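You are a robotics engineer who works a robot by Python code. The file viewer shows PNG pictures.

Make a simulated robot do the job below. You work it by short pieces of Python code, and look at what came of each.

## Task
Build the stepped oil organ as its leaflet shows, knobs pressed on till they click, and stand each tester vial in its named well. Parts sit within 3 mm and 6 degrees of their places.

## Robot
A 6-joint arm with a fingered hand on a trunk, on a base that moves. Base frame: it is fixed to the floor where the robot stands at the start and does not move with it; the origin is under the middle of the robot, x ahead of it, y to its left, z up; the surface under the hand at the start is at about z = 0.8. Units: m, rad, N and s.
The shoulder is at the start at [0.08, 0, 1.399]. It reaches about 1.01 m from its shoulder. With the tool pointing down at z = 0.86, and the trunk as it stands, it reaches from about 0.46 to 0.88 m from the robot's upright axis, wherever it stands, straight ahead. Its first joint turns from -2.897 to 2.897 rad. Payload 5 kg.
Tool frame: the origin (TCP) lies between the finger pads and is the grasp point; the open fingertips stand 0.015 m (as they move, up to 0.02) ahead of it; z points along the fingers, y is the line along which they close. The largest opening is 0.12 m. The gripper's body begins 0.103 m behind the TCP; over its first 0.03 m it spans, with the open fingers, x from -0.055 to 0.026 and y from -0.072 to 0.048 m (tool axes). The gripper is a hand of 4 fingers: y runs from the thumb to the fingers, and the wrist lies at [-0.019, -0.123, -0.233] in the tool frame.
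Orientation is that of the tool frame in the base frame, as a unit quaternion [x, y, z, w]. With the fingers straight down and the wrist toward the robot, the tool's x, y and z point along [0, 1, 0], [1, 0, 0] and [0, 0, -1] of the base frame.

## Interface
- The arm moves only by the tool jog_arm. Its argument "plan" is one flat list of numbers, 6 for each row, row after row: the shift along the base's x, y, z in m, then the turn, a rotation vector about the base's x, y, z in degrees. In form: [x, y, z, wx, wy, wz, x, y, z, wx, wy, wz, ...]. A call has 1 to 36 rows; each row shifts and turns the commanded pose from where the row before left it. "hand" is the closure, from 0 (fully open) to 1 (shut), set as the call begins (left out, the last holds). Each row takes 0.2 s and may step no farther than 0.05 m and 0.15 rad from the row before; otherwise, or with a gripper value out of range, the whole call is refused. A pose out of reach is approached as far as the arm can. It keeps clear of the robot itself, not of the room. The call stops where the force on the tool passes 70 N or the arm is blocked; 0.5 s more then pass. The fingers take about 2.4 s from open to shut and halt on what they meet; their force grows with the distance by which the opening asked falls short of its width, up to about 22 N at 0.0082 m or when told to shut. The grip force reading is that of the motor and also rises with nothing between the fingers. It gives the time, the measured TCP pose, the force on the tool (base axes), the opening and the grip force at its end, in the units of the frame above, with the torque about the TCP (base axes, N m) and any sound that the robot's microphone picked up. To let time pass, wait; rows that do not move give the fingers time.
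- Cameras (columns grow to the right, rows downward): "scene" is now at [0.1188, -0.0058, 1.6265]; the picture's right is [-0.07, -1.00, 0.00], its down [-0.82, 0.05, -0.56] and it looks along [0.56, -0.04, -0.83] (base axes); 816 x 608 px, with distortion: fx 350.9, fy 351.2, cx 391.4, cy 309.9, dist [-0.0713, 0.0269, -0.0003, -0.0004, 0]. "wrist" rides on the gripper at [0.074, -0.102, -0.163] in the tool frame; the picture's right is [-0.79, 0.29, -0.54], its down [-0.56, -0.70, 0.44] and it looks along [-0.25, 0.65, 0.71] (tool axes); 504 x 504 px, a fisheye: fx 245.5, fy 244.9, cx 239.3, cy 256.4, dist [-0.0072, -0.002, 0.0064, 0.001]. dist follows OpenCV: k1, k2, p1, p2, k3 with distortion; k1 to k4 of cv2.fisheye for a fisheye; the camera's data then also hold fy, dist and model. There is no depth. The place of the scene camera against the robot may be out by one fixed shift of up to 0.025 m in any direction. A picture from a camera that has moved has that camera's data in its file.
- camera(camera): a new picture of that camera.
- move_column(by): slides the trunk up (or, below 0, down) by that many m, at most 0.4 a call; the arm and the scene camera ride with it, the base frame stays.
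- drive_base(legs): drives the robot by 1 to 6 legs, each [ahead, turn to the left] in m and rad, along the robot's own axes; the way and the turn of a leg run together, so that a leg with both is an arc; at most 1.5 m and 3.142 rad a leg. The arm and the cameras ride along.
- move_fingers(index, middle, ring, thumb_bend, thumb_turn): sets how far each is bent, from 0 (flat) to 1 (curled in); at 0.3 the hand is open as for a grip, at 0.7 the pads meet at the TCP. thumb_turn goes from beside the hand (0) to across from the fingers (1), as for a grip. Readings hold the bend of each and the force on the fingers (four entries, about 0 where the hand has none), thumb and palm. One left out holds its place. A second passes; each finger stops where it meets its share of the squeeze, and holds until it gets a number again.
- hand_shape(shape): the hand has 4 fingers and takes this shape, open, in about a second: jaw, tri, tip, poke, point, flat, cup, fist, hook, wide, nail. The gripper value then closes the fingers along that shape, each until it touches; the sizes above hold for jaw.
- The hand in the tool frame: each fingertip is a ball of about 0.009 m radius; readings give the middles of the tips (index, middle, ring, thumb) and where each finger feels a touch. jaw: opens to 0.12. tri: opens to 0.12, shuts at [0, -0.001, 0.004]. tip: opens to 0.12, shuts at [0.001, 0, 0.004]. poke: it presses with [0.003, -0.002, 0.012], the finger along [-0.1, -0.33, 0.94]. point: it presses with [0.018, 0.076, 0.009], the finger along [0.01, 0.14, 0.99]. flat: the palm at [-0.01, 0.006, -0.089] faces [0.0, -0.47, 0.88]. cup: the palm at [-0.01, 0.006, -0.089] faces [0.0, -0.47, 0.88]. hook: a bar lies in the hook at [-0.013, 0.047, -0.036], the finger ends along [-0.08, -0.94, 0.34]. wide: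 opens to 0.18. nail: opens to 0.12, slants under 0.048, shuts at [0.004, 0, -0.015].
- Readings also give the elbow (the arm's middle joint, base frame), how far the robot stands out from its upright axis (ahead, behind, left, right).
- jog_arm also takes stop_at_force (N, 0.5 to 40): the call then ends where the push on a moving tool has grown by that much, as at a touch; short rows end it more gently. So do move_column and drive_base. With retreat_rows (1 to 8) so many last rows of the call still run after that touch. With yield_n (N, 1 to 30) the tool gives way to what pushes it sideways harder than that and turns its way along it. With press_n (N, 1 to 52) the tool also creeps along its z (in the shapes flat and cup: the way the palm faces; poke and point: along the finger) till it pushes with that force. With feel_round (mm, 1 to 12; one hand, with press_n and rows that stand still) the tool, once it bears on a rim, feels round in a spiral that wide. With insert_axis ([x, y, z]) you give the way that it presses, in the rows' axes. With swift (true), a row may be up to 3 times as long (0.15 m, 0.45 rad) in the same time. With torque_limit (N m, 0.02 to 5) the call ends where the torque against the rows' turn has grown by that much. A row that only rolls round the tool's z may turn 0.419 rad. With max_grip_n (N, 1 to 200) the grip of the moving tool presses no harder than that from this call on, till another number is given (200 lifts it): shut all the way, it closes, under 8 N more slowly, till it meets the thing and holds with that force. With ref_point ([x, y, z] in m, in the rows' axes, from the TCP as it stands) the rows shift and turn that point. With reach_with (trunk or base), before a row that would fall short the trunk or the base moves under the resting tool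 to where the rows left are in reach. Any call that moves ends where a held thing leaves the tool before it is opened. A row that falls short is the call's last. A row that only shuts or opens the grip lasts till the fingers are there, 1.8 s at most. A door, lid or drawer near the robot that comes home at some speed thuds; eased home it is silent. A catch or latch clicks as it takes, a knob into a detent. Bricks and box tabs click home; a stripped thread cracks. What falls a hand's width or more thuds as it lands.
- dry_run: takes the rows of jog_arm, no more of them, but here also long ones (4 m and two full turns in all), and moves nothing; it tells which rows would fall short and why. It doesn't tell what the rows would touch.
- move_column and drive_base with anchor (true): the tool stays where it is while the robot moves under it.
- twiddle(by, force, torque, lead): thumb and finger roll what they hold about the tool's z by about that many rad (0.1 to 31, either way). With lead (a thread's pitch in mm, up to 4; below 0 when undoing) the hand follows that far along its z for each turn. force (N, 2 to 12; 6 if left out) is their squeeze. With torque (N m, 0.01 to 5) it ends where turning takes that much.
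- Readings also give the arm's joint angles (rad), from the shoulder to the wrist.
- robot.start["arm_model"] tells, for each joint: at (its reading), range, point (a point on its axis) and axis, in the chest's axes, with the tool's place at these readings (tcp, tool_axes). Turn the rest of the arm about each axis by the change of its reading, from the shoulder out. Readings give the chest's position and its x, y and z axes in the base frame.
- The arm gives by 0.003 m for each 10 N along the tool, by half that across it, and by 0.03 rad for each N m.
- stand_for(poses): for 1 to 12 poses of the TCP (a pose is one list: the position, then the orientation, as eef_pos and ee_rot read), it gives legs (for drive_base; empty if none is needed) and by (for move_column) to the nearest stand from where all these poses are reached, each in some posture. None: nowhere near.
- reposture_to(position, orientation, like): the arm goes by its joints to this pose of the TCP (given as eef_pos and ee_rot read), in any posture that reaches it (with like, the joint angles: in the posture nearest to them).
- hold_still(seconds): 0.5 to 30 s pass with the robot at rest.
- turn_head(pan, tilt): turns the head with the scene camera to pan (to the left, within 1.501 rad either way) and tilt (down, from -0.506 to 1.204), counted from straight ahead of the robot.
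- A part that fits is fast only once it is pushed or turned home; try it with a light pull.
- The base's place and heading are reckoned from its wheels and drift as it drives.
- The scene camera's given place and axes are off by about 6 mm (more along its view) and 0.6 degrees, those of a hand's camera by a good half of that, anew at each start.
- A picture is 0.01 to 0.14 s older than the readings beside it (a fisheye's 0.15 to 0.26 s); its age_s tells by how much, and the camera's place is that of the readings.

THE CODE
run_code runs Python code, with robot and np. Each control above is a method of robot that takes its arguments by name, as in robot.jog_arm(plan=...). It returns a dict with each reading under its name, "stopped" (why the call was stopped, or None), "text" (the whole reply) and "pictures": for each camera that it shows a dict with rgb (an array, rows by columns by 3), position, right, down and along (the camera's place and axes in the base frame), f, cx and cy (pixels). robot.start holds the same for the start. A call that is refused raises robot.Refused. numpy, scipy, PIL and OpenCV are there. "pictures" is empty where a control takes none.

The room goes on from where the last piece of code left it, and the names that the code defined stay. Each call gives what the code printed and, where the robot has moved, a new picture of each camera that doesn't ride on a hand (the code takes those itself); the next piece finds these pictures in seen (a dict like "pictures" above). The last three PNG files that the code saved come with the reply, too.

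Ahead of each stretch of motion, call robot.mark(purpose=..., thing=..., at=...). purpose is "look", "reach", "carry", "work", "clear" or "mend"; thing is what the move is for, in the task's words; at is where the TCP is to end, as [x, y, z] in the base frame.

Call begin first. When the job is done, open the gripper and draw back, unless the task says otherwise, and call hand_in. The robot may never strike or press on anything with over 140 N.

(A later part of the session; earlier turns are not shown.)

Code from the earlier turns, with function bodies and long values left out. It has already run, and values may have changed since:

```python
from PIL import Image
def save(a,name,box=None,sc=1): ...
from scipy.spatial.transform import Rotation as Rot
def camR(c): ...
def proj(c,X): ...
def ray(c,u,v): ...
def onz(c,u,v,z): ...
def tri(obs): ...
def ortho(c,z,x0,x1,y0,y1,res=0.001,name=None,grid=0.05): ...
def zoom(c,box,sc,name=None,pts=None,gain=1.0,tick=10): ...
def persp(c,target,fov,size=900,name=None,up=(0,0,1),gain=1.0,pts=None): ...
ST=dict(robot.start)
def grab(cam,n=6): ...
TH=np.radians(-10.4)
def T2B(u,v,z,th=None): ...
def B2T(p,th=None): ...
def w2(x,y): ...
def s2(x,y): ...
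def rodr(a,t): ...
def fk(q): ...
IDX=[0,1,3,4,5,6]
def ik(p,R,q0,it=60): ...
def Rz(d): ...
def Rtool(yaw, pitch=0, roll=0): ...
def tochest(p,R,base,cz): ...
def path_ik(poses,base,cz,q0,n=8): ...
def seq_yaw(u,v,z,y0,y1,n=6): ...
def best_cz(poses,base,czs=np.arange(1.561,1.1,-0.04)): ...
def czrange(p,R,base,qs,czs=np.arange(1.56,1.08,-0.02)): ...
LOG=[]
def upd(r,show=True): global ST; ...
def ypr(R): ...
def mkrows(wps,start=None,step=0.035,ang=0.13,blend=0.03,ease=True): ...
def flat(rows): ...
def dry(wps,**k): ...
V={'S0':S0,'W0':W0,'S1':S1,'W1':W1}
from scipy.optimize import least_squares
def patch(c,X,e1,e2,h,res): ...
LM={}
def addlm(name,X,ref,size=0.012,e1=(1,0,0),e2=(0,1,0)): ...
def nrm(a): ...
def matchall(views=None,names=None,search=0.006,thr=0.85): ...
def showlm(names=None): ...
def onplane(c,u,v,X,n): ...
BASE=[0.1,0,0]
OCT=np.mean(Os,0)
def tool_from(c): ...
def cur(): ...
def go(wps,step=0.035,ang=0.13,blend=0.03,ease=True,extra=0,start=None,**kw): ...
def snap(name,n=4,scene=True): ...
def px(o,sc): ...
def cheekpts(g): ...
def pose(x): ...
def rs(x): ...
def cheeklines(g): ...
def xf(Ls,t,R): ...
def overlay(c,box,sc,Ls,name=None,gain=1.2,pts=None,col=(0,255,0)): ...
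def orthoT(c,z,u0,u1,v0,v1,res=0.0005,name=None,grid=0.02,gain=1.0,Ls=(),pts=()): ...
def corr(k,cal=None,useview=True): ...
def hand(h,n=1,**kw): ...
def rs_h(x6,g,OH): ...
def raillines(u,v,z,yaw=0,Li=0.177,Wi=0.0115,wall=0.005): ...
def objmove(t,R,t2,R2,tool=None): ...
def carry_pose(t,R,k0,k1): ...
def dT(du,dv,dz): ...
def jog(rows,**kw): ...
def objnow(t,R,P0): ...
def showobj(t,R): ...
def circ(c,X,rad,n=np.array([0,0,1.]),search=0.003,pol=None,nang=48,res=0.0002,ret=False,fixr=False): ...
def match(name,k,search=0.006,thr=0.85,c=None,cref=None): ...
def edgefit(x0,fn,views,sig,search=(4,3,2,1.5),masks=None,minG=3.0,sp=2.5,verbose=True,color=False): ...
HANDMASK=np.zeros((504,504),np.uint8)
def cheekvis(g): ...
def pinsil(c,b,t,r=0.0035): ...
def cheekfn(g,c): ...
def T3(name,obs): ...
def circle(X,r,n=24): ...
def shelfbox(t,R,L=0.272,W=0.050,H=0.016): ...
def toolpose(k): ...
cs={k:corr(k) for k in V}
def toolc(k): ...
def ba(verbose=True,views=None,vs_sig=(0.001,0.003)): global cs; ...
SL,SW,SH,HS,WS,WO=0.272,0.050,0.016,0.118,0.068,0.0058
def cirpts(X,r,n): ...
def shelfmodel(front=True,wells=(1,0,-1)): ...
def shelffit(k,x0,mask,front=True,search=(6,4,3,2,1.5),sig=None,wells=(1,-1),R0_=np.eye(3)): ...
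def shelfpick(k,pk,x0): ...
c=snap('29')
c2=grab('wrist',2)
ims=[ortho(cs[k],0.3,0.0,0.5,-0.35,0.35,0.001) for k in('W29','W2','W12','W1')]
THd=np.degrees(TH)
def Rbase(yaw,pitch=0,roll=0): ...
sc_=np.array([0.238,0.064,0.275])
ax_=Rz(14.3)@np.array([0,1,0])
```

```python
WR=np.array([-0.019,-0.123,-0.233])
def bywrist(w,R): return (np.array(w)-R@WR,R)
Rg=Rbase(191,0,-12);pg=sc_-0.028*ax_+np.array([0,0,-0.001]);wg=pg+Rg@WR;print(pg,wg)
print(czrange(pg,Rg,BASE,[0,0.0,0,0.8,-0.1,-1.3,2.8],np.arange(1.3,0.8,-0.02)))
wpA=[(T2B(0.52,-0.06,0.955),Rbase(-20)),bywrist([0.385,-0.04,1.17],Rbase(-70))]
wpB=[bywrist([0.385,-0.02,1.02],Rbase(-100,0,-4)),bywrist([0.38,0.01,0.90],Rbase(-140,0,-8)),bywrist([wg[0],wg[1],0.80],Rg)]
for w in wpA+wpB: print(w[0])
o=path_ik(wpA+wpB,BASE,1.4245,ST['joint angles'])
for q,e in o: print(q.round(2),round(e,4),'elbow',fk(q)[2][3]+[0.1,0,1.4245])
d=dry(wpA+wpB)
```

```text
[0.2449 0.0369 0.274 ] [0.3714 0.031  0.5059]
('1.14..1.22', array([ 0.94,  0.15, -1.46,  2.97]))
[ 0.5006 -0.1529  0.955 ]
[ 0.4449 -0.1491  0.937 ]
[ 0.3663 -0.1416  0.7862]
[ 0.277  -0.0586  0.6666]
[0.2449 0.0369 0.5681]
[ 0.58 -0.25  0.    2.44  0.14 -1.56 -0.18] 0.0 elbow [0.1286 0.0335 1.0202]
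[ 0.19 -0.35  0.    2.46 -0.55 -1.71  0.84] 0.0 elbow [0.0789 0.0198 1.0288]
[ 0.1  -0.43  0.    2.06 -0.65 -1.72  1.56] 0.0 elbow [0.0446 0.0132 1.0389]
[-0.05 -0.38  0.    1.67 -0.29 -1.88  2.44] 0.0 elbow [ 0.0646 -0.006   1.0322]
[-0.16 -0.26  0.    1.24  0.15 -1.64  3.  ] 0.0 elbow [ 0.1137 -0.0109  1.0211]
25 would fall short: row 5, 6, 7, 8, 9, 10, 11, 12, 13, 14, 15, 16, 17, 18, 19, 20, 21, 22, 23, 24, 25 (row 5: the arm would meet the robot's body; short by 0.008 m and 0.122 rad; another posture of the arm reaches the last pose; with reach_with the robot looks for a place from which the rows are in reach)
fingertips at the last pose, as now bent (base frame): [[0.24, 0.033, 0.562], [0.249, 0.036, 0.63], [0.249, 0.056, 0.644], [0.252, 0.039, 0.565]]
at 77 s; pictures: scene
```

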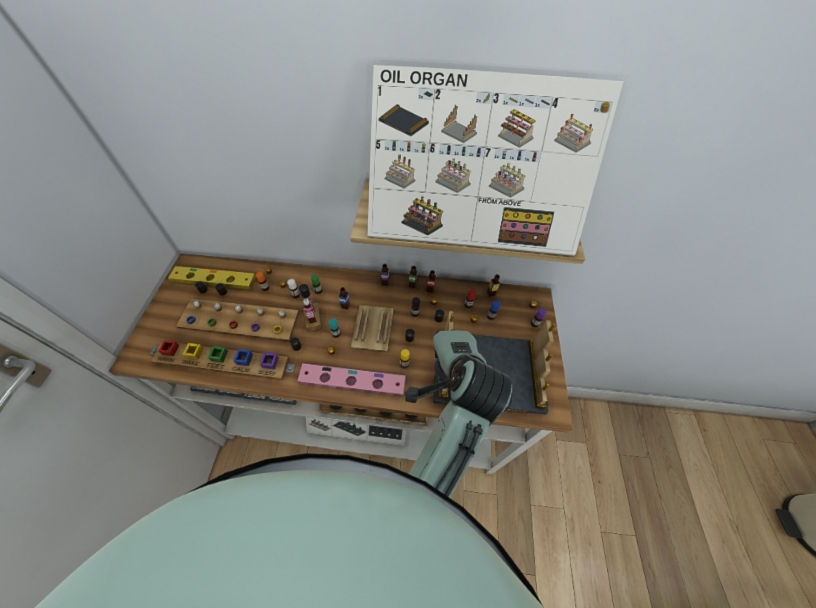

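```python
Rg=Rbase(196,0,-13);pg=sc_-0.028*ax_+np.array([0,0,-0.001]);wg=pg+Rg@WR;print(pg,wg)
print(czrange(pg,Rg,BASE,[0,0.0,0,0.8,-0.1,-1.3,2.8],np.arange(1.3,0.8,-0.02)))
wpA=[bywrist([0.45,-0.12,1.28],Rbase(-45)),bywrist([0.485,-0.06,1.17],Rbase(-92))]
wpB=[bywrist([0.455,-0.03,1.03],Rbase(-122,0,-4)),bywrist([0.40,0.0,0.925],Rbase(-150,0,-10)),bywrist([wg[0],wg[1],0.885],Rg)]
def showpath(wp,cz,q0,n=3,base=None):
    base=base or BASE
    q=np.array(q0);t,Rq,_,_=fk(q);Rb=Rz(np.degrees(base[2]));prev=(Rb@t+[base[0],base[1],cz],Rb@Rq)
    for p,R in wp:
        rv=Rot.from_matrix(R@prev[1].T).as_rotvec()
        for s_ in np.linspace(0,1,n+1)[1:]:
            pp=prev[0]+(p-prev[0])*s_;RR=Rot.from_rotvec(rv*s_).as_matrix()@prev[1]
            q,e=ik(*tochest(pp,RR,base,cz),q)
            print(pp.round(3),q[IDX].round(2),round(e,3),'elb',(fk(q)[2][3]+[0,0,cz]).round(2),'cam',(pp+RR@OCT).round(2))
        prev=(p,R)
    return q
q=showpath(wpA+wpB,1.56,ST['joint angles'])
print('--- way back')
Rp=Rot.from_rotvec(T2B(0,-1,0)*np.pi/2).as_matrix()@Rtool(180,0,-13)
def Rmix(a,b,s): return Rot.from_rotvec(Rot.from_matrix(b@a.T).as_rotvec()*s).as_matrix()@a
wpC=[(np.array([0.33,-0.10,0.76]),Rmix(Rg,Rp,0.35)),(np.array([0.40,-0.26,0.92]),Rmix(Rg,Rp,0.85)),(T2B(0.570,-0.22,0.925),Rp),(T2B(0.577,-0.22,0.88),Rp)]
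q=showpath(wpC,1.56,q)
```

```text
[0.2449 0.0369 0.274 ] [0.3725 0.0382 0.5053]
('1.02..1.22', array([ 1.29,  0.13, -1.68,  2.95]))
[ 0.543 -0.168  1.067] [ 0.57 -0.18  2.3   0.17 -1.46 -0.22] 0.0 elb [0.05 0.02 1.15] cam [ 0.46 -0.07  1.23]
[ 0.547 -0.181  1.057] [ 0.49 -0.17  2.27 -0.03 -1.43  0.05] 0.0 elb [0.05 0.02 1.15] cam [ 0.5  -0.06  1.22]
[ 0.55  -0.194  1.047] [ 0.42 -0.15  2.22 -0.22 -1.46  0.32] 0.0 elb [0.06 0.01 1.15] cam [ 0.53 -0.07  1.21]
[ 0.534 -0.19   1.01 ] [ 0.32 -0.19  2.14 -0.42 -1.45  0.68] 0.0 elb [0.04 0.01 1.15] cam [ 0.55 -0.06  1.17]
[ 0.517 -0.187  0.974] [ 0.24 -0.19  2.03 -0.56 -1.51  1.03] 0.0 elb [0.04 0.01 1.15] cam [ 0.56 -0.07  1.14]
[ 0.5   -0.184  0.937] [ 0.19 -0.17  1.91 -0.64 -1.61  1.34] 0.0 elb [0.05 0.01 1.15] cam [ 0.58 -0.08  1.1 ]
[ 0.464 -0.168  0.89 ] [ 0.15 -0.2   1.8  -0.64 -1.65  1.59] 0.0 elb [0.04 0.01 1.15] cam [ 0.56 -0.08  1.05]
[ 0.428 -0.152  0.843] [ 0.12 -0.21  1.67 -0.61 -1.67  1.82] 0.0 elb [0.03 0.01 1.15] cam [ 0.54 -0.09  1.  ]
[ 0.392 -0.136  0.796] [ 0.11 -0.2   1.51 -0.55 -1.67  2.04] 0.0 elb [0.04 0.   1.15] cam [ 0.52 -0.09  0.95]
[ 0.356 -0.105  0.762] [ 0.06 -0.2   1.41 -0.44 -1.69  2.25] 0.0 elb [0.04 0.   1.15] cam [ 0.49 -0.09  0.92]
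[ 0.319 -0.074  0.727] [ 0.03 -0.2   1.28 -0.31 -1.67  2.44] 0.0 elb [0.04 0.   1.15] cam [ 0.46 -0.08  0.88]
[ 0.283 -0.043  0.692] [-0.   -0.18  1.14 -0.18 -1.6   2.62] 0.0 elb [ 0.04 -0.    1.15] cam [ 0.42 -0.08  0.84]
[ 0.27  -0.016  0.679] [-0.06 -0.17  1.08 -0.08 -1.57  2.73] 0.0 elb [ 0.05 -0.    1.15] cam [ 0.41 -0.07  0.82]
[0.257 0.01  0.667] [-0.13 -0.16  1.01  0.02 -1.52  2.83] 0.0 elb [ 0.05 -0.    1.15] cam [ 0.39 -0.05  0.81]
[0.245 0.037 0.654] [-0.2  -0.14  0.93  0.13 -1.46  2.92] 0.0 elb [ 0.06 -0.    1.15] cam [ 0.37 -0.04  0.8 ]
--- way back
[ 0.273 -0.009  0.689] [ 0.08 -0.3   1.29  0.   -1.48  2.75] 0.0 elb [-0.    0.01  1.16] cam [ 0.37 -0.09  0.85]
[ 0.302 -0.054  0.725] [ 0.39 -0.39  1.51 -0.06 -1.43  2.49] 0.0 elb [-0.03  0.05  1.17] cam [ 0.36 -0.14  0.9 ]
[ 0.33 -0.1   0.76] [ 0.69 -0.42  1.65 -0.02 -1.38  2.21] 0.0 elb [-0.02  0.08  1.17] cam [ 0.36 -0.19  0.94]
[ 0.353 -0.153  0.813] [ 1.07 -0.43  1.79  0.18 -1.37  1.83] 0.0 elb [0.02 0.12 1.17] cam [ 0.32 -0.25  0.99]
[ 0.377 -0.207  0.867] [ 1.34 -0.37  1.82  0.43 -1.45  1.6 ] 0.0 elb [0.05 0.11 1.17] cam [ 0.3  -0.3   1.03]
[ 0.4  -0.26  0.92] [ 1.49 -0.28  1.77  0.69 -1.53  1.51] 0.0 elb [0.07 0.07 1.16] cam [ 0.27 -0.35  1.06]
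[ 0.44  -0.28   0.922] [ 1.4  -0.22  1.69  0.77 -1.43  1.56] 0.0 elb [0.07 0.05 1.15] cam [ 0.3  -0.37  1.05]
[ 0.481 -0.3    0.923] [ 1.31 -0.16  1.58  0.86 -1.33  1.59] 0.0 elb [0.07 0.03 1.15] cam [ 0.33 -0.38  1.04]
[ 0.521 -0.319  0.925] [ 1.24 -0.09  1.47  0.95 -1.23  1.59] 0.0 elb [ 0.08 -0.    1.15] cam [ 0.36 -0.4   1.03]
[ 0.523 -0.32   0.91 ] [ 1.23 -0.07  1.4   0.96 -1.19  1.55] 0.0 elb [ 0.08 -0.01  1.15] cam [ 0.36 -0.4   1.01]
[ 0.526 -0.32   0.895] [ 1.23 -0.06  1.34  0.98 -1.16  1.51] 0.0 elb [ 0.09 -0.01  1.15] cam [ 0.37 -0.4   1.  ]
[ 0.528 -0.321  0.88 ] [ 1.22 -0.04  1.27  1.   -1.13  1.47] 0.0 elb [ 0.09 -0.02  1.15] cam [ 0.37 -0.4   0.98]
at 77 s; pictures: none, as the robot has not moved
```

```python
robot.mark(purpose='mend',thing='fallen brown shelf on the base deck',at=list(pg))
r=upd(robot.move_column(by=0.135))
r=upd(robot.hand_shape(shape='jaw'))
d=dry(wpA+wpB)
c=snap('30');save(c['rgb'],'w.png',None,2)
```

```text
t 78.8 stop None | T [ 0.559  -0.054   1.0758] ypr [ 6.8 -2.4  0.1] F [-0.5, 0.7, -0.2] Tq [-0.03, -0.01, 0.02] w 0.0 g 12.0 cz 1.5593 q [0.632, -0.157, 0.0, 2.307, 0.349, -1.546, -0.466]
t 79.7 stop None | T [ 0.5591 -0.0541  1.0761] ypr [ 6.8 -2.4  0.1] F [0.9, -0.5, -0.4] Tq [0.02, 0.0, 0.0] w 0.1127 g 0.0 cz 1.5594 q [0.632, -0.157, 0.0, 2.307, 0.349, -1.546, -0.468]
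27 every row is in reach
fingertips at the last pose, as now bent (base frame): [[0.183, 0.012, 0.648], [0.175, 0.033, 0.652], [0.17, 0.052, 0.661], [0.313, 0.057, 0.652]]
at 82 s; pictures: scene, w.png
```

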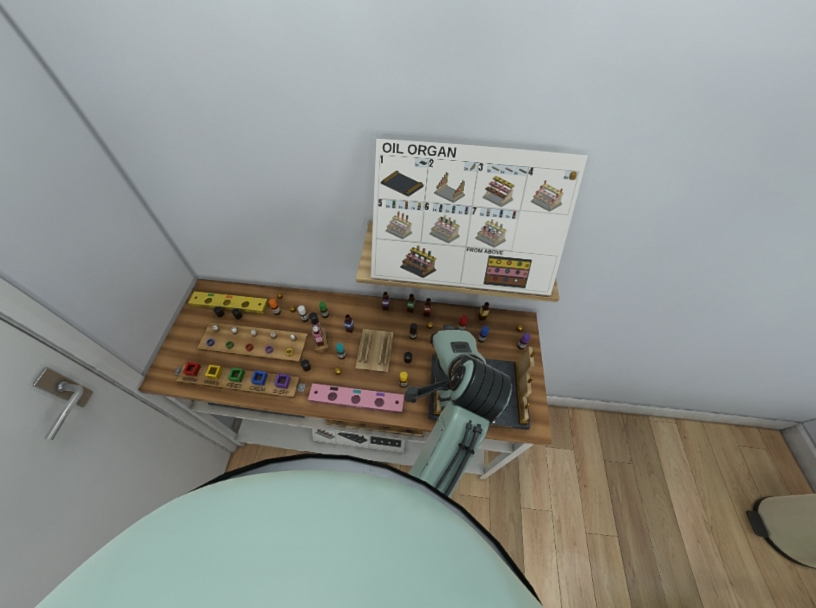

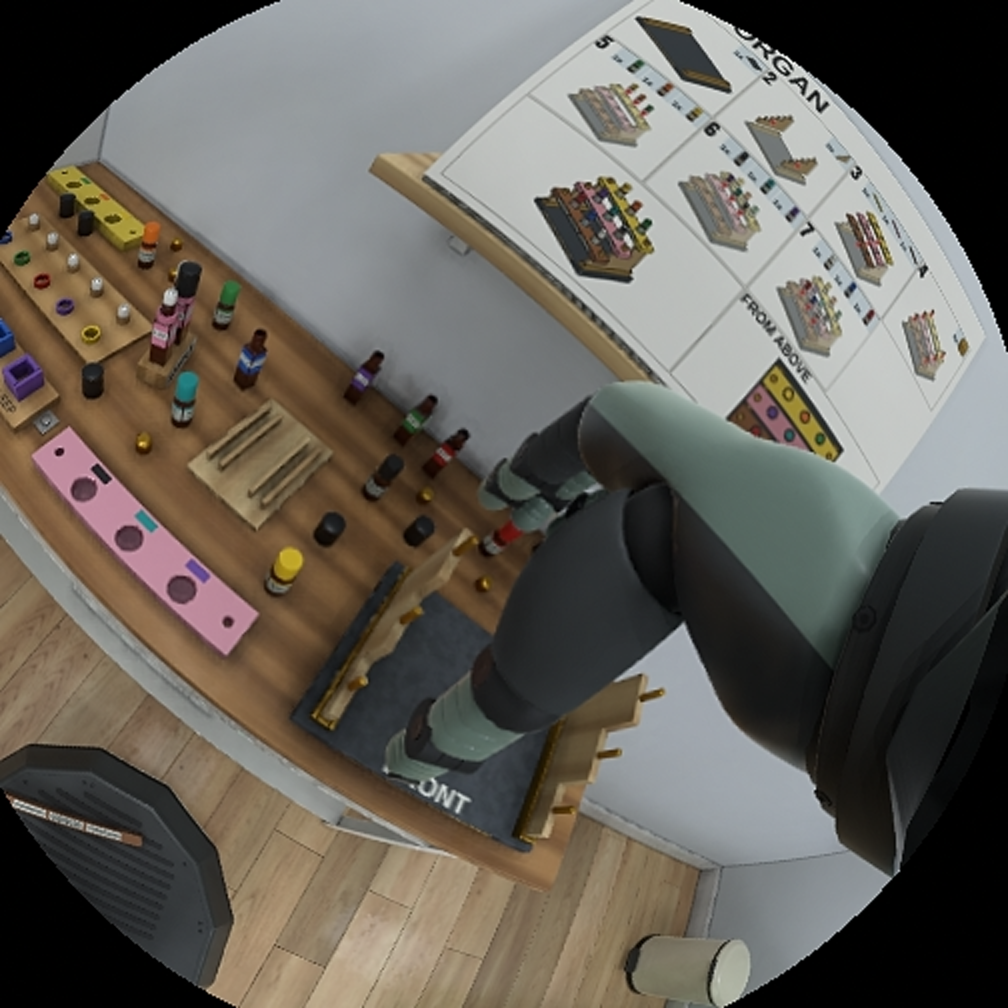

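```python
r=go(wpA+wpB,step=0.03,blend=0.015,hand=0.6)
assert r['stopped'] is None
snap('31',scene=False)
r=upd(robot.move_column(by=-0.25))
c=snap('32',scene=False);save(c['rgb'],'w.png',None,2);save(V['W31']['rgb'],'w0.png',None,2)
```

```text
t 91.0 stop None | T [0.232  0.0808 0.6559] ypr [-153.5   -0.2  -12.8] F [0.1, 0.5, 0.9] Tq [0.01, 0.02, -0.02] w 0.0478 g 0.1 cz 1.5594 q [-0.208, -0.15, 0.0, 0.956, 0.133, -1.477, 2.934]
    {"joints allow a turn about the tool's z of": [0.175, -2.094]}
   now [0.2326 0.0803 0.6556] [-153.48   -0.12  -12.88] err mm [-1.6 -0.1  1.9] rows 29
t 94.3 stop None | T [0.2324 0.0801 0.4052] ypr [-153.4   -0.3  -13. ] F [0.4, 0.4, 0.1] Tq [0.01, 0.0, -0.05] w 0.0478 g 0.0 cz 1.3095 q [-0.206, -0.15, 0.0, 0.955, 0.133, -1.477, 2.929]
at 94 s; pictures: scene, w.png, w0.png
```

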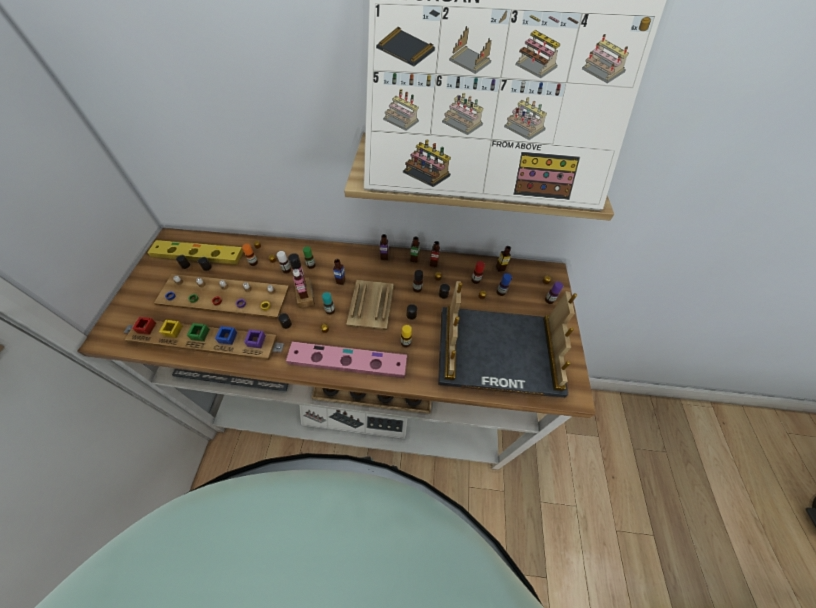

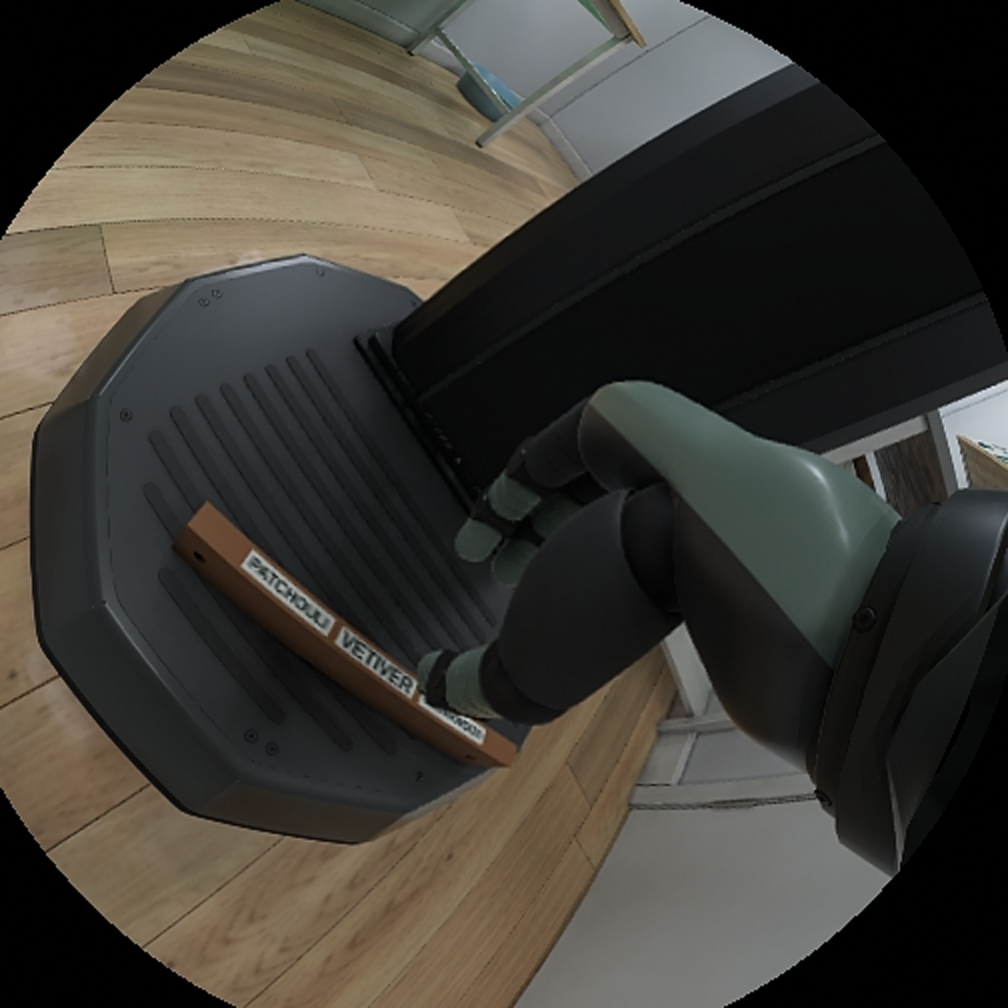

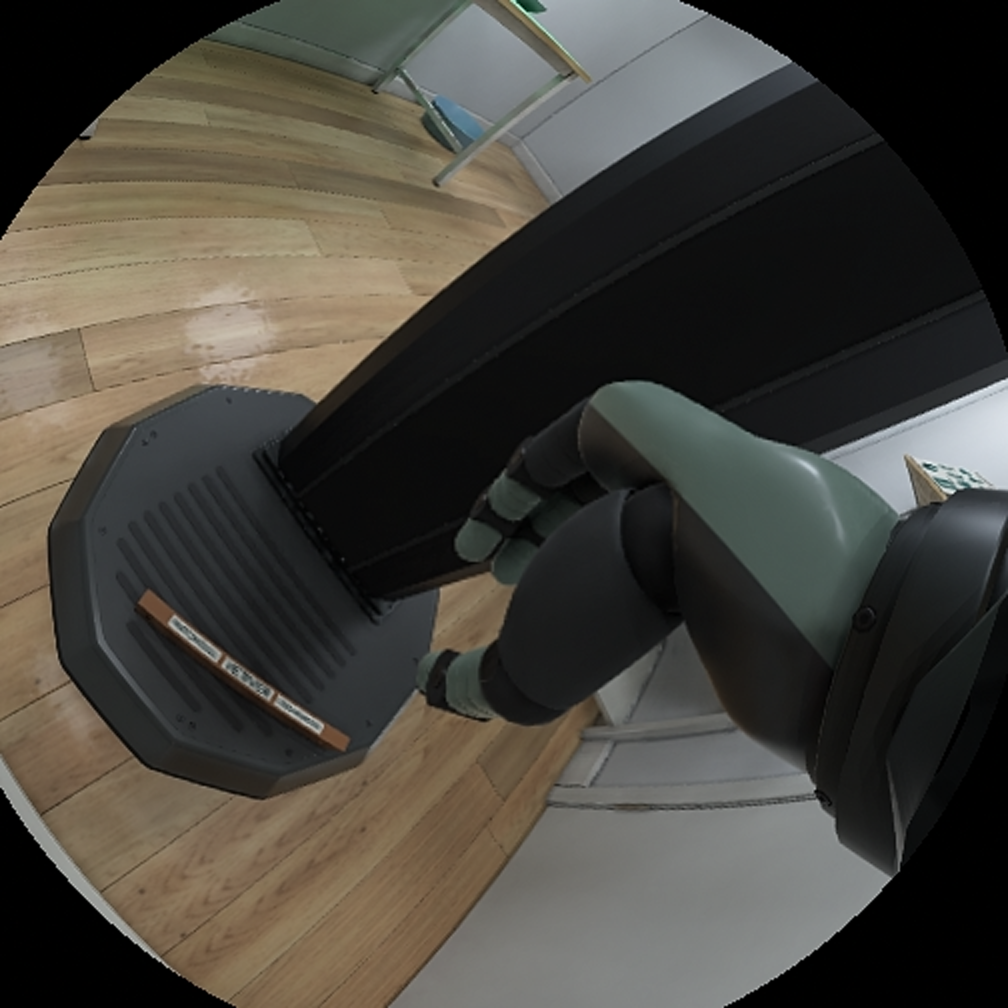

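```python
snap('32',n=6);cs['W32']=corr('W32');cs['W31']=corr('W31')
# shelf frame: x = toward its back edge (down now), y = toward its PATCHOULI end, z = its top (toward the trunk)
yb=-ax_;xb=np.array([0,0,-1.]);Redge=np.c_[xb,yb,np.cross(xb,yb)];print(Redge[:,2])
def poseE(x): return np.array(x[:3]),Rot.from_rotvec(x[3:6]).as_matrix()@Redge
Pm=dict(tfl=[-SW/2,SL/2,0],bfl=[-SW/2,SL/2,-SH],bbl=[SW/2,SL/2,-SH],tfr=[-SW/2,-SL/2,0],bfr=[-SW/2,-SL/2,-SH],hbl=[0,HS,-SH],hbr=[0,-HS,-SH])
pk={'W32':dict(tfl=(207/2,501/2),bfl=(187/2,525/2),bbl=(173/2,546/2),tfr=(518/2,747/2),bfr=(509/2,766/2),hbl=(198/2,557/2),hbr=(470/2,756/2)),'W31':dict(tfl=(148/2,589/2),bfl=(138/2,602/2),tfr=(350/2,739/2),bfr=(343/2,751/2))}
def rr(x):
    t,R=poseE(x);return np.concatenate([proj(cs[k],t+R@np.array(Pm[n]))-uv for k in pk for n,uv in pk[k].items()])
f=least_squares(rr,[0.23,0.06,0.275,0,0,0]);print(f.x[:3],np.degrees(f.x[3:]),np.abs(f.fun).max())
c_=lambda a,b,z=0:np.array([a*SW/2,b*SL/2,z])
ME=np.array([(c_(-1,1),c_(-1,-1)),(c_(-1,1,-SH),c_(-1,-1,-SH)),(c_(1,1,-SH),c_(1,-1,-SH)),(c_(-1,1),c_(-1,1,-SH)),(c_(-1,-1),c_(-1,-1,-SH)),(c_(-1,1,-SH),c_(1,1,-SH)),(c_(-1,-1,-SH),c_(1,-1,-SH))]+cirpts(np.array([0,HS,-SH]),0.005,6))
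def fnE(x,k):
    t,R=poseE(x);return ME@R.T+t
xe=edgefit(f.x,fnE,{'W32':cs['W32']},[0.003]*3+[0.02]*3,masks={'W32':HANDMASK},search=(2,1.5),minG=2);print(xe[:3],np.degrees(xe[3:]))
overlay(cs['W32'],(70,235,270,400),6,fnE(xe,0),'z1.png',gain=1.7)
p,R=cur()
for z in (0.30,):
    print(robot.dry_run(plan=flat([[0,0,-0.01,0,0,0]]*16))['text'])
for z in(0.29,0.275,0.265):
  for Rq in (Rbase(196,0,-13),Rbase(200,0,-3),Rbase(196,0,5)):
    o=robot.stand_for(poses=[[0.25,0.04,z]+list(Rot.from_matrix(Rq).as_quat())]);print(z,o['text'].replace('\n',' '))
```

```text
[-0.969 -0.247 -0.   ]
[0.2344 0.0629 0.2823] [-1.1919  1.877   0.297 ] 1.9207648825130548
edgefit n 249 med 0.15 inl 0.9
[0.2341 0.0625 0.2788] [ 0.5254  1.0784 -0.1748]
would fall short: row 6, 7, 8, 9, 10, 11, 12, 13, 14, 15, 16 (row 6: the arm is stretched; short by 0.008 m and 0.0 rad; no clear posture reaches the last pose from here; with reach_with the robot looks for a place from which the rows are in reach)
fingertips at the last pose, as now bent (base frame): [[0.214, 0.022, 0.239], [0.208, 0.042, 0.245], [0.202, 0.061, 0.252], [0.276, 0.047, 0.242]]
0.29 legs: [[0.0, 0.785], [0.1061, 0.0], [0.0, -0.785]] by: -0.3
0.29 legs: [[0.075, 0.0]] by: -0.2
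0.29 legs: [[0.0, 0.785], [0.1061, 0.0], [0.0, -0.785]] by: -0.2
0.275 legs: [[0.0, -1.571], [0.3, 0.0], [0.0, 1.571]] by: -0.4
0.275 legs: [[0.0, -1.326], [-0.3092, 0.0], [0.0, 1.326]] by: -0.3
0.275 legs: [[0.0, -0.983], [-0.2704, 0.0], [0.0, 0.983]] by: -0.3
0.265 legs: [[0.0, -1.571], [0.3, 0.0], [0.0, 1.571]] by: -0.4
0.265 legs: [[0.0, 1.374], [0.3824, 0.0], [0.0, -1.374]] by: -0.3
0.265 legs: [[0.0, 1.374], [0.3824, 0.0], [0.0, -1.374]] by: -0.3
at 94 s; pictures: scene, z1.png
```

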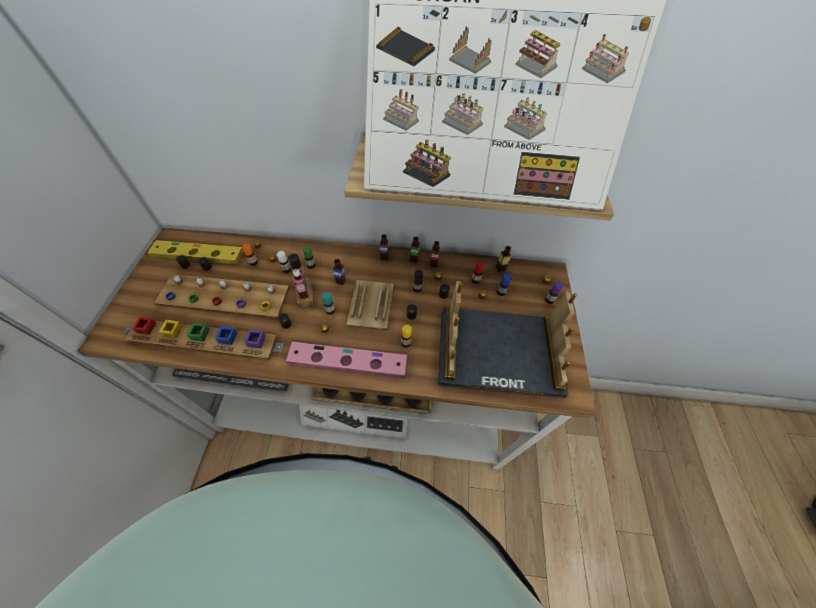

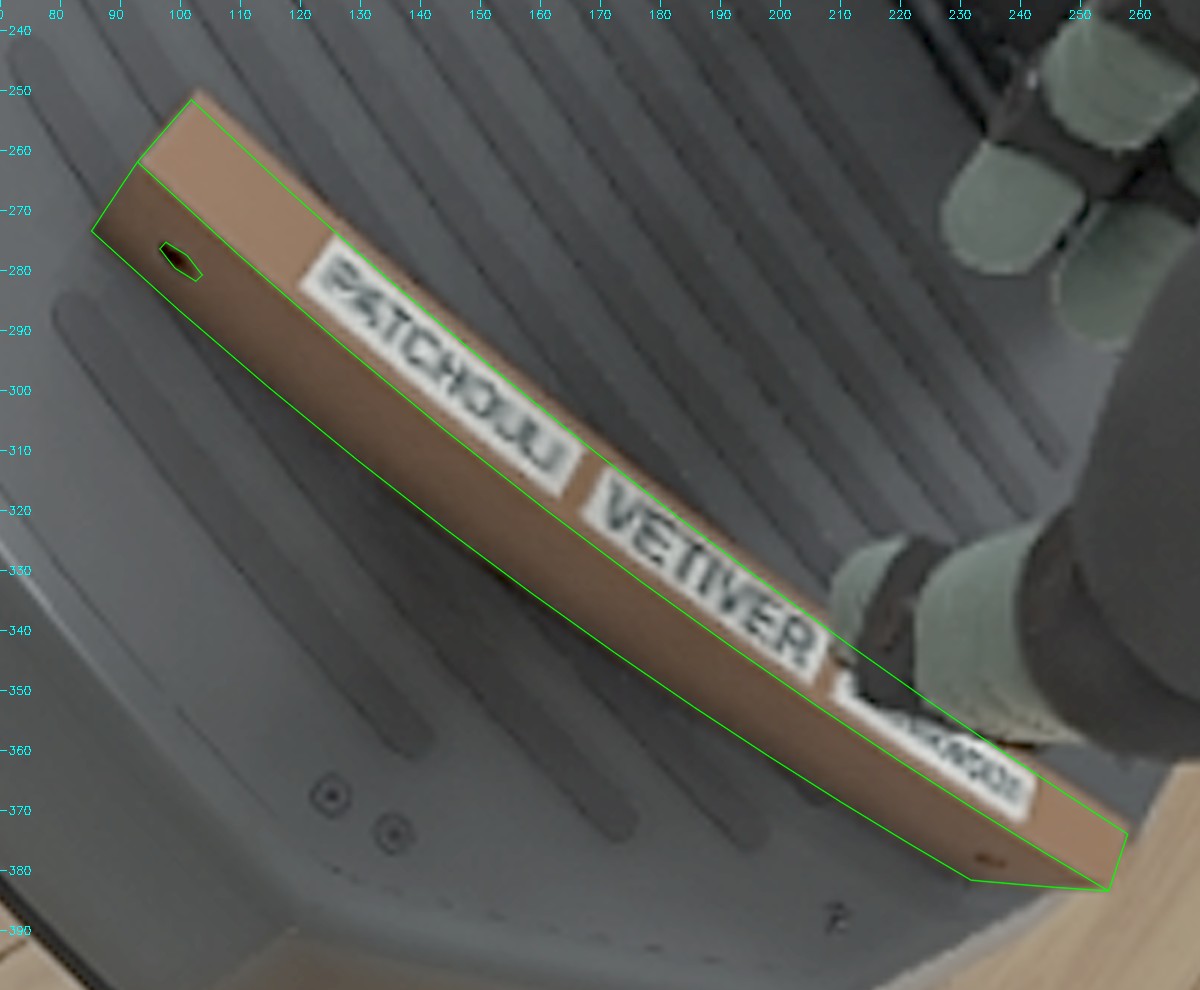

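```python
SH=0.018
print(ST['stands out'])
r=upd(robot.move_column(by=-0.09))
Rg=Rbase(196.5,0,-14);mid=np.array([0.2409,0.0642,0]);pg=mid-0.022*ax_+np.array([0,0,0.289])
p,R=cur()
rows=mkrows([(np.r_[pg[:2],0.305],Rg)],step=0.01,ease=False);rows=np.vstack([rows,[[0,0,-0.004,0,0,0]]*8])
print(len(rows)-8,robot.dry_run(plan=flat(rows))['text'])
print(ik(*tochest(pg,Rg,BASE,r['chest position'][2]),r['joint angles']))
snap('33',scene=False);cs['W33']=corr('W33')
ME=np.array([(c_(-1,1),c_(-1,-1)),(c_(-1,1,-SH),c_(-1,-1,-SH)),(c_(1,1,-SH),c_(1,-1,-SH)),(c_(-1,1),c_(-1,1,-SH)),(c_(-1,-1),c_(-1,-1,-SH)),(c_(-1,1,-SH),c_(1,1,-SH)),(c_(-1,-1,-SH),c_(1,-1,-SH))]+cirpts(np.array([0,HS,-SH]),0.005,6))
xe2=edgefit(xe+[-0.002,0,0,0,0,0],fnE,{'W33':cs['W33']},[0.003]*3+[0.02]*3,masks={'W33':HANDMASK},search=(4,3,2,1.5),minG=2);print(xe2[:3],np.degrees(xe2[3:]))
overlay(cs['W33'],(90,160,370,400),5,fnE(xe2,0),'z1.png',gain=1.7)
```

```text
[0.33, 0.296, 0.338, 0.338]
t 96.0 stop None | T [0.2335 0.081  0.3153] ypr [-153.3   -0.2  -13.1] F [-0.8, -0.7, -0.2] Tq [0.02, -0.01, 0.02] w 0.0478 g 0.1 cz 1.2183 q [-0.206, -0.15, 0.0, 0.956, 0.133, -1.477, 2.929]
2 would fall short: row 9, 10 (row 9: the arm would meet the robot's body; short by 0.004 m and 0.0 rad; no clear posture reaches the last pose from here; it does with the base -0.2 m ahead and 0.0 to the left and the trunk moved by -0.15; with reach_with the robot looks for a place from which the rows are in reach)
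fingertips at the last pose, as now bent (base frame): [[0.217, 0.027, 0.264], [0.211, 0.047, 0.271], [0.204, 0.066, 0.279], [0.279, 0.053, 0.269]]
(array([-0.2118, -0.0514,  0.    ,  0.7244,  0.1511, -1.3462,  2.898 ]), 0.0)
edgefit n 267 med 0.13 inl 0.88
[0.233  0.0607 0.2829] [-0.47    0.8141  0.2694]
at 96 s; pictures: scene, z1.png
```

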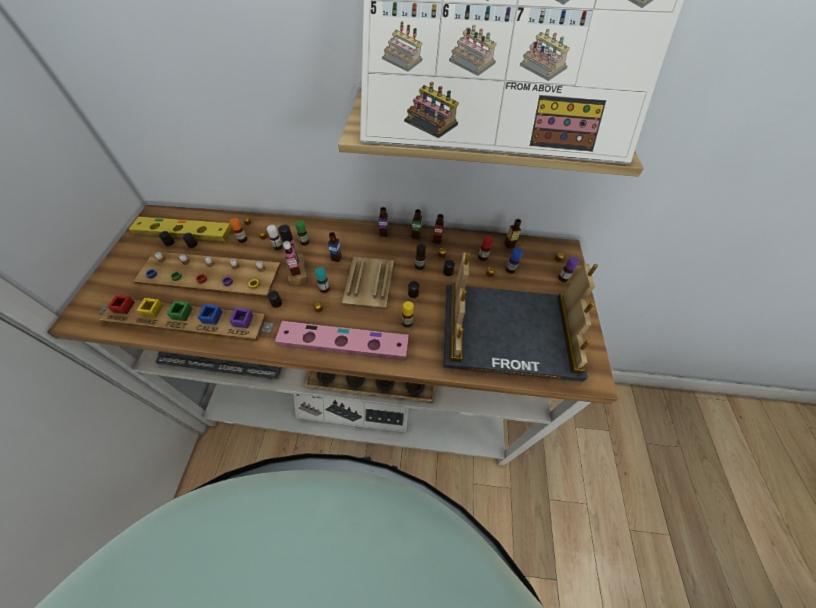

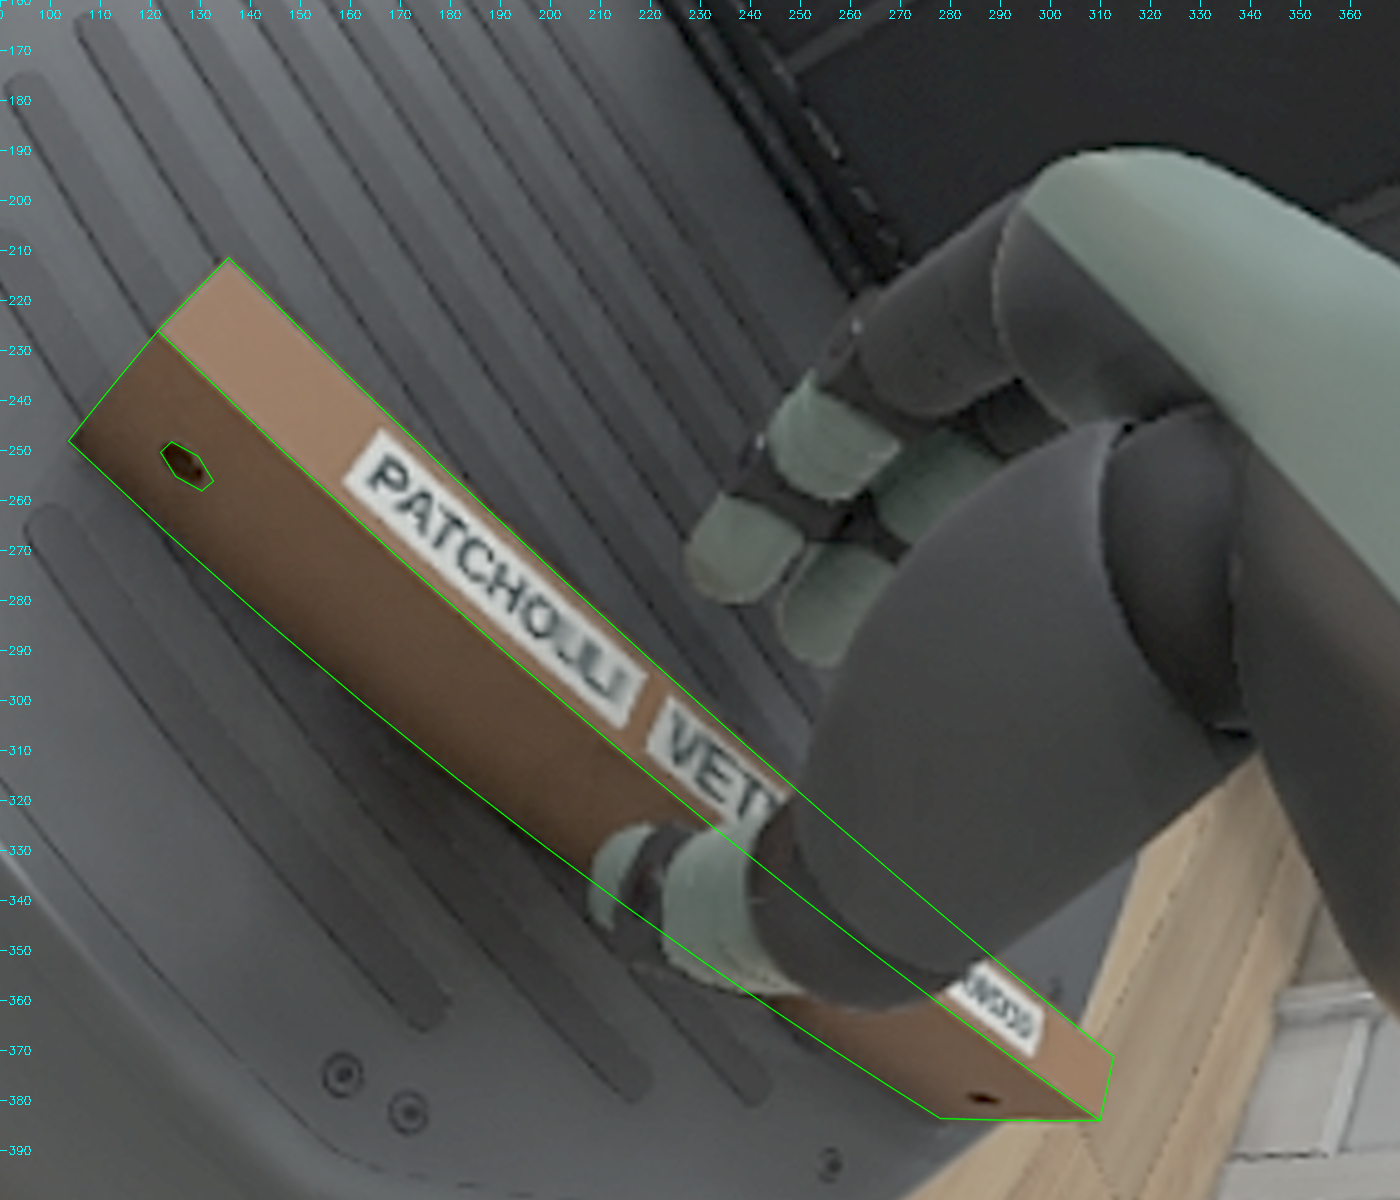

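```python
mid=np.array([0.233,0.0607,0])+0.009*np.array([0.969,0.247,0]);pg=mid-0.018*ax_+np.array([0,0,0.291])-0.001*np.array([0.969,0.247,0])
Rg=Rbase(196,0,-14);print(ik(*tochest(pg,Rg,BASE,ST['chest position'][2]),ST['joint angles']))
r=go([(pg,Rg)],step=0.01)
r=hand(1.0,n=7,max_grip_n=16)
snap('34',scene=False)
r=upd(robot.jog_arm(plan=flat([[0,0,0.003,0,0,0],[0,0,0.007,0,0,0],[0,0,0.01,0,0,0],[0,0,0.01,0,0,0],[0,0,0.005,0,0,0],[0]*6,[0]*6])));print(r['finger forces'],r['fingertips'])
snap('35',scene=False)
Image.fromarray(np.hstack([zoom(V[k],(110,130,400,400),3,gain=1.7,tick=50) for k in('W34','W35')])).save('z1.png')
```

```text
(array([-0.2191, -0.0616,  0.    ,  0.7462,  0.1609, -1.3561,  2.91  ]), 0.0)
t 97.3 stop None | T [0.2329 0.0888 0.2888] ypr [-153.9    0.3  -13.9] F [-0.7, -0.5, 0.6] Tq [-0.02, -0.02, -0.01] w 0.0478 g 0.1 cz 1.2183 q [-0.218, -0.058, 0.0, 0.733, 0.162, -1.342, 2.911]
    {"joints allow a turn about the tool's z of": [0.349, -2.094]}
   now [0.2324 0.0907 0.289 ] [-153.84    0.21  -13.98] err mm [-0.6  1.9 -2. ] rows 4
t 100.1 stop None | T [0.2328 0.0888 0.2885] ypr [-153.9    0.3  -13.9] F [0.3, -0.3, 0.1] Tq [-0.03, -0.05, -0.05] w 0.0113 g 15.8 cz 1.2183 q [-0.218, -0.056, 0.0, 0.73, 0.162, -1.34, 2.913]
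    {'mean force': [-0.09, -0.02, 0.05], 'touch': [[0.0084, 0.0067, 0.0055], [-0.0151, 0.0059, -0.0001], [-0.0353, 0.0045, 0.0003], [0.0004, -0.0111, 0.0024]], "joints allow a turn about the tool's z of": [0.349, -2.094]}
   now [0.2323 0.0906 0.2886] [-153.84    0.18  -13.93] ff [10.5, 3.7, 1.7, 0.1, 15.2, 0.0] tips [[0.0071, 0.0137, 0.0051], [-0.0136, 0.0124, 0.0035], [-0.0358, 0.0114, -0.0005], [-0.0004, -0.0182, 0.0035]] bend [0.67, 0.69, 0.69, 0.65, 1.0]
t 101.7 stop None | T [0.2342 0.0875 0.3245] ypr [-153.9    0.3  -13.9] F [0.4, 0.1, -1.6] Tq [-0.03, 0.0, -0.02] w 0.0113 g 15.9 cz 1.2183 q [-0.215, -0.168, 0.0, 1.009, 0.157, -1.508, 2.937]
    {'mean force': [-0.2, -0.12, -1.23], 'touch': [[0.0078, 0.0069, 0.0055], [-0.0157, 0.006, -0.0003], [-0.035, 0.0037, -0.0005], [0.0008, -0.0102, 0.003]], "joints allow a turn about the tool's z of": [0.175, -2.269]}
[10.4, 3.8, 1.6, 0.0, 15.4, 0.0] [[0.0071, 0.0137, 0.0051], [-0.0136, 0.0124, 0.0035], [-0.0358, 0.0114, -0.0005], [-0.0004, -0.0182, 0.0035]]
at 102 s; pictures: scene, z1.png
```

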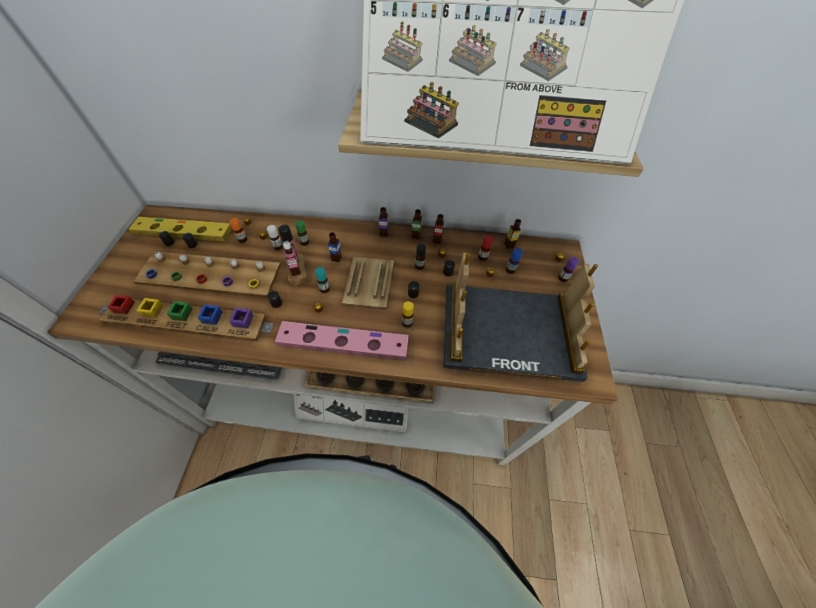

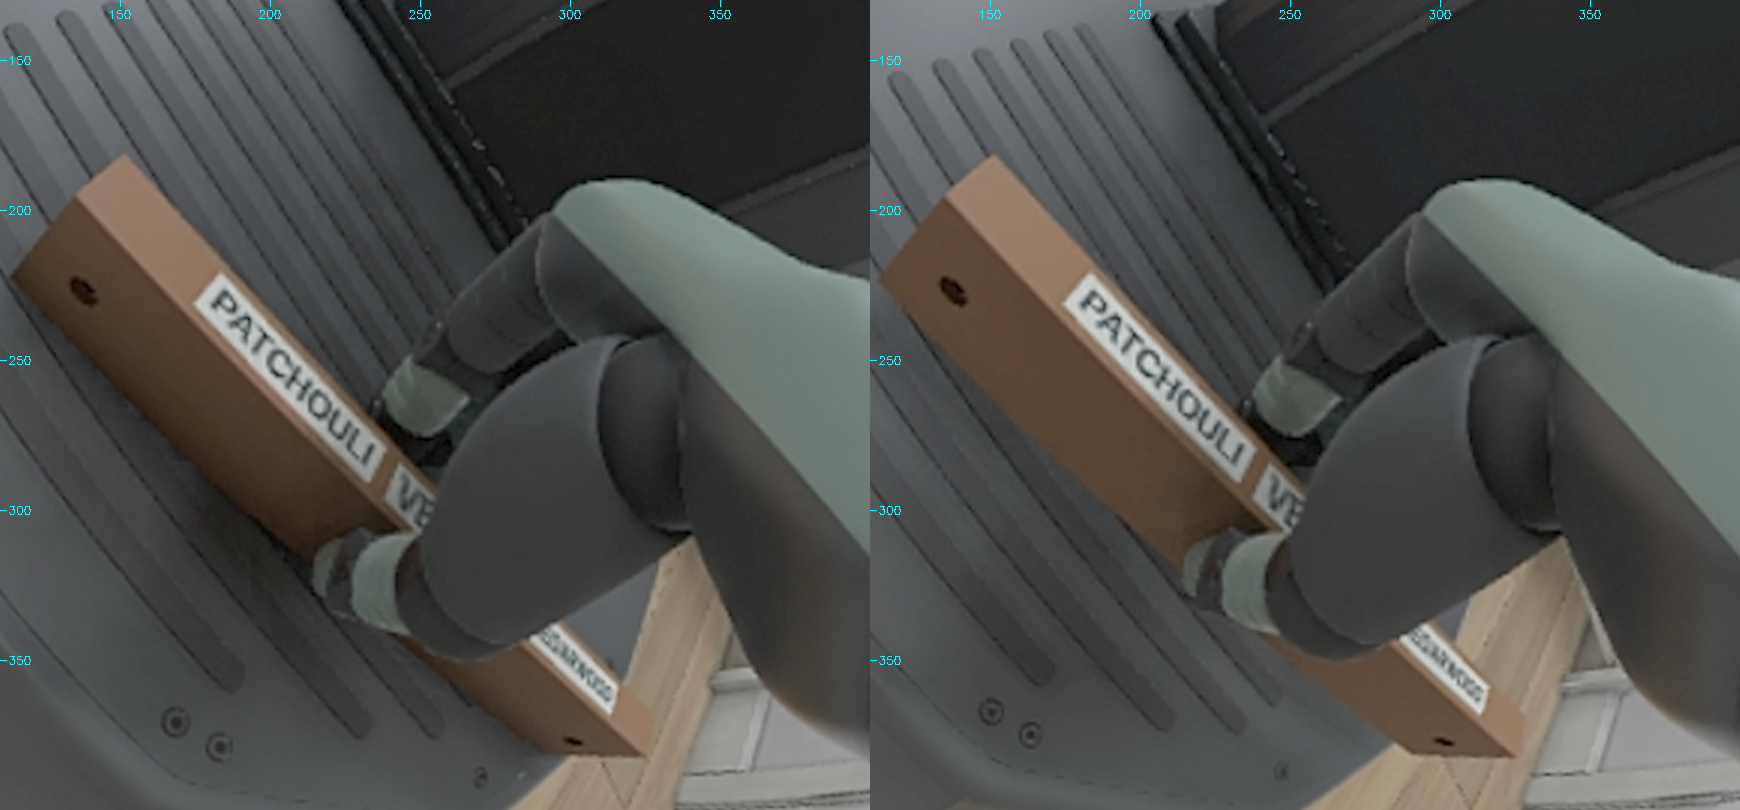

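```python
ims=[ortho(corr(k),0.0,-0.4,0.7,-1.3,-0.1,0.002,grid=0.1) for k in('W31','W7')]
Image.fromarray(np.hstack(ims)).save('o1.png')
Rf=Rbase(-97,-30,-14)
CZ=ST['chest position'][2];dz=CZ-0.745
wpD=[bywrist([0.372,-0.03,0.565],Rbase(-153,0,-14)),bywrist([0.35,-0.15,0.57],Rbase(-135,-3,-14)),bywrist([0.26,-0.29,0.60],Rbase(-115,-15,-14)),bywrist([0.15,-0.42,0.175+dz],Rf)]
print(wpD[-1][0])
q=showpath(wpD,CZ,ST['joint angles'],n=2)
d=dry(wpD,step=0.025,ang=0.09)
```

```text
[ 0.1074 -0.6395  0.5076]
[ 0.245 -0.004  0.329] [-0.03 -0.19  1.05 -0.02 -1.54  2.73] 0.0 elb [ 0.04 -0.    0.81] cam [ 0.38 -0.07  0.47]
[ 0.245 -0.052  0.334] [ 0.15 -0.2   1.08 -0.2  -1.54  2.51] 0.0 elb [0.04 0.01 0.81] cam [ 0.39 -0.1   0.47]
[ 0.237 -0.136  0.34 ] [ 0.45 -0.19  1.08 -0.48 -1.45  2.17] 0.0 elb [0.05 0.02 0.81] cam [ 0.39 -0.16  0.48]
[ 0.229 -0.22   0.346] [ 0.72 -0.14  1.05 -0.72 -1.29  1.89] 0.0 elb [0.07 0.01 0.81] cam [ 0.38 -0.22  0.48]
[ 0.194 -0.33   0.377] [ 1.04 -0.11  1.08 -0.99 -1.04  1.61] 0.0 elb [0.08 0.01 0.81] cam [ 0.35 -0.29  0.5 ]
[ 0.159 -0.44   0.408] [ 1.3  -0.02  1.04 -1.2  -0.74  1.41] 0.0 elb [ 0.09 -0.03  0.81] cam [ 0.31 -0.36  0.52]
[ 0.133 -0.54   0.458] [ 1.49  0.07  1.03 -1.35 -0.44  1.32] 0.0 elb [ 0.09 -0.07  0.81] cam [ 0.27 -0.42  0.55]
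[ 0.107 -0.639  0.508] [ 1.64  0.23  0.89 -1.96 -0.15  1.75] 0.0 elb [ 0.07 -0.13  0.83] cam [ 0.22 -0.48  0.58]
31 every row is in reach
fingertips at the last pose, as now bent (base frame): [[0.112, -0.655, 0.509], [0.092, -0.65, 0.514], [0.072, -0.646, 0.523], [0.106, -0.625, 0.497]]
at 102 s; pictures: scene, o1.png
```

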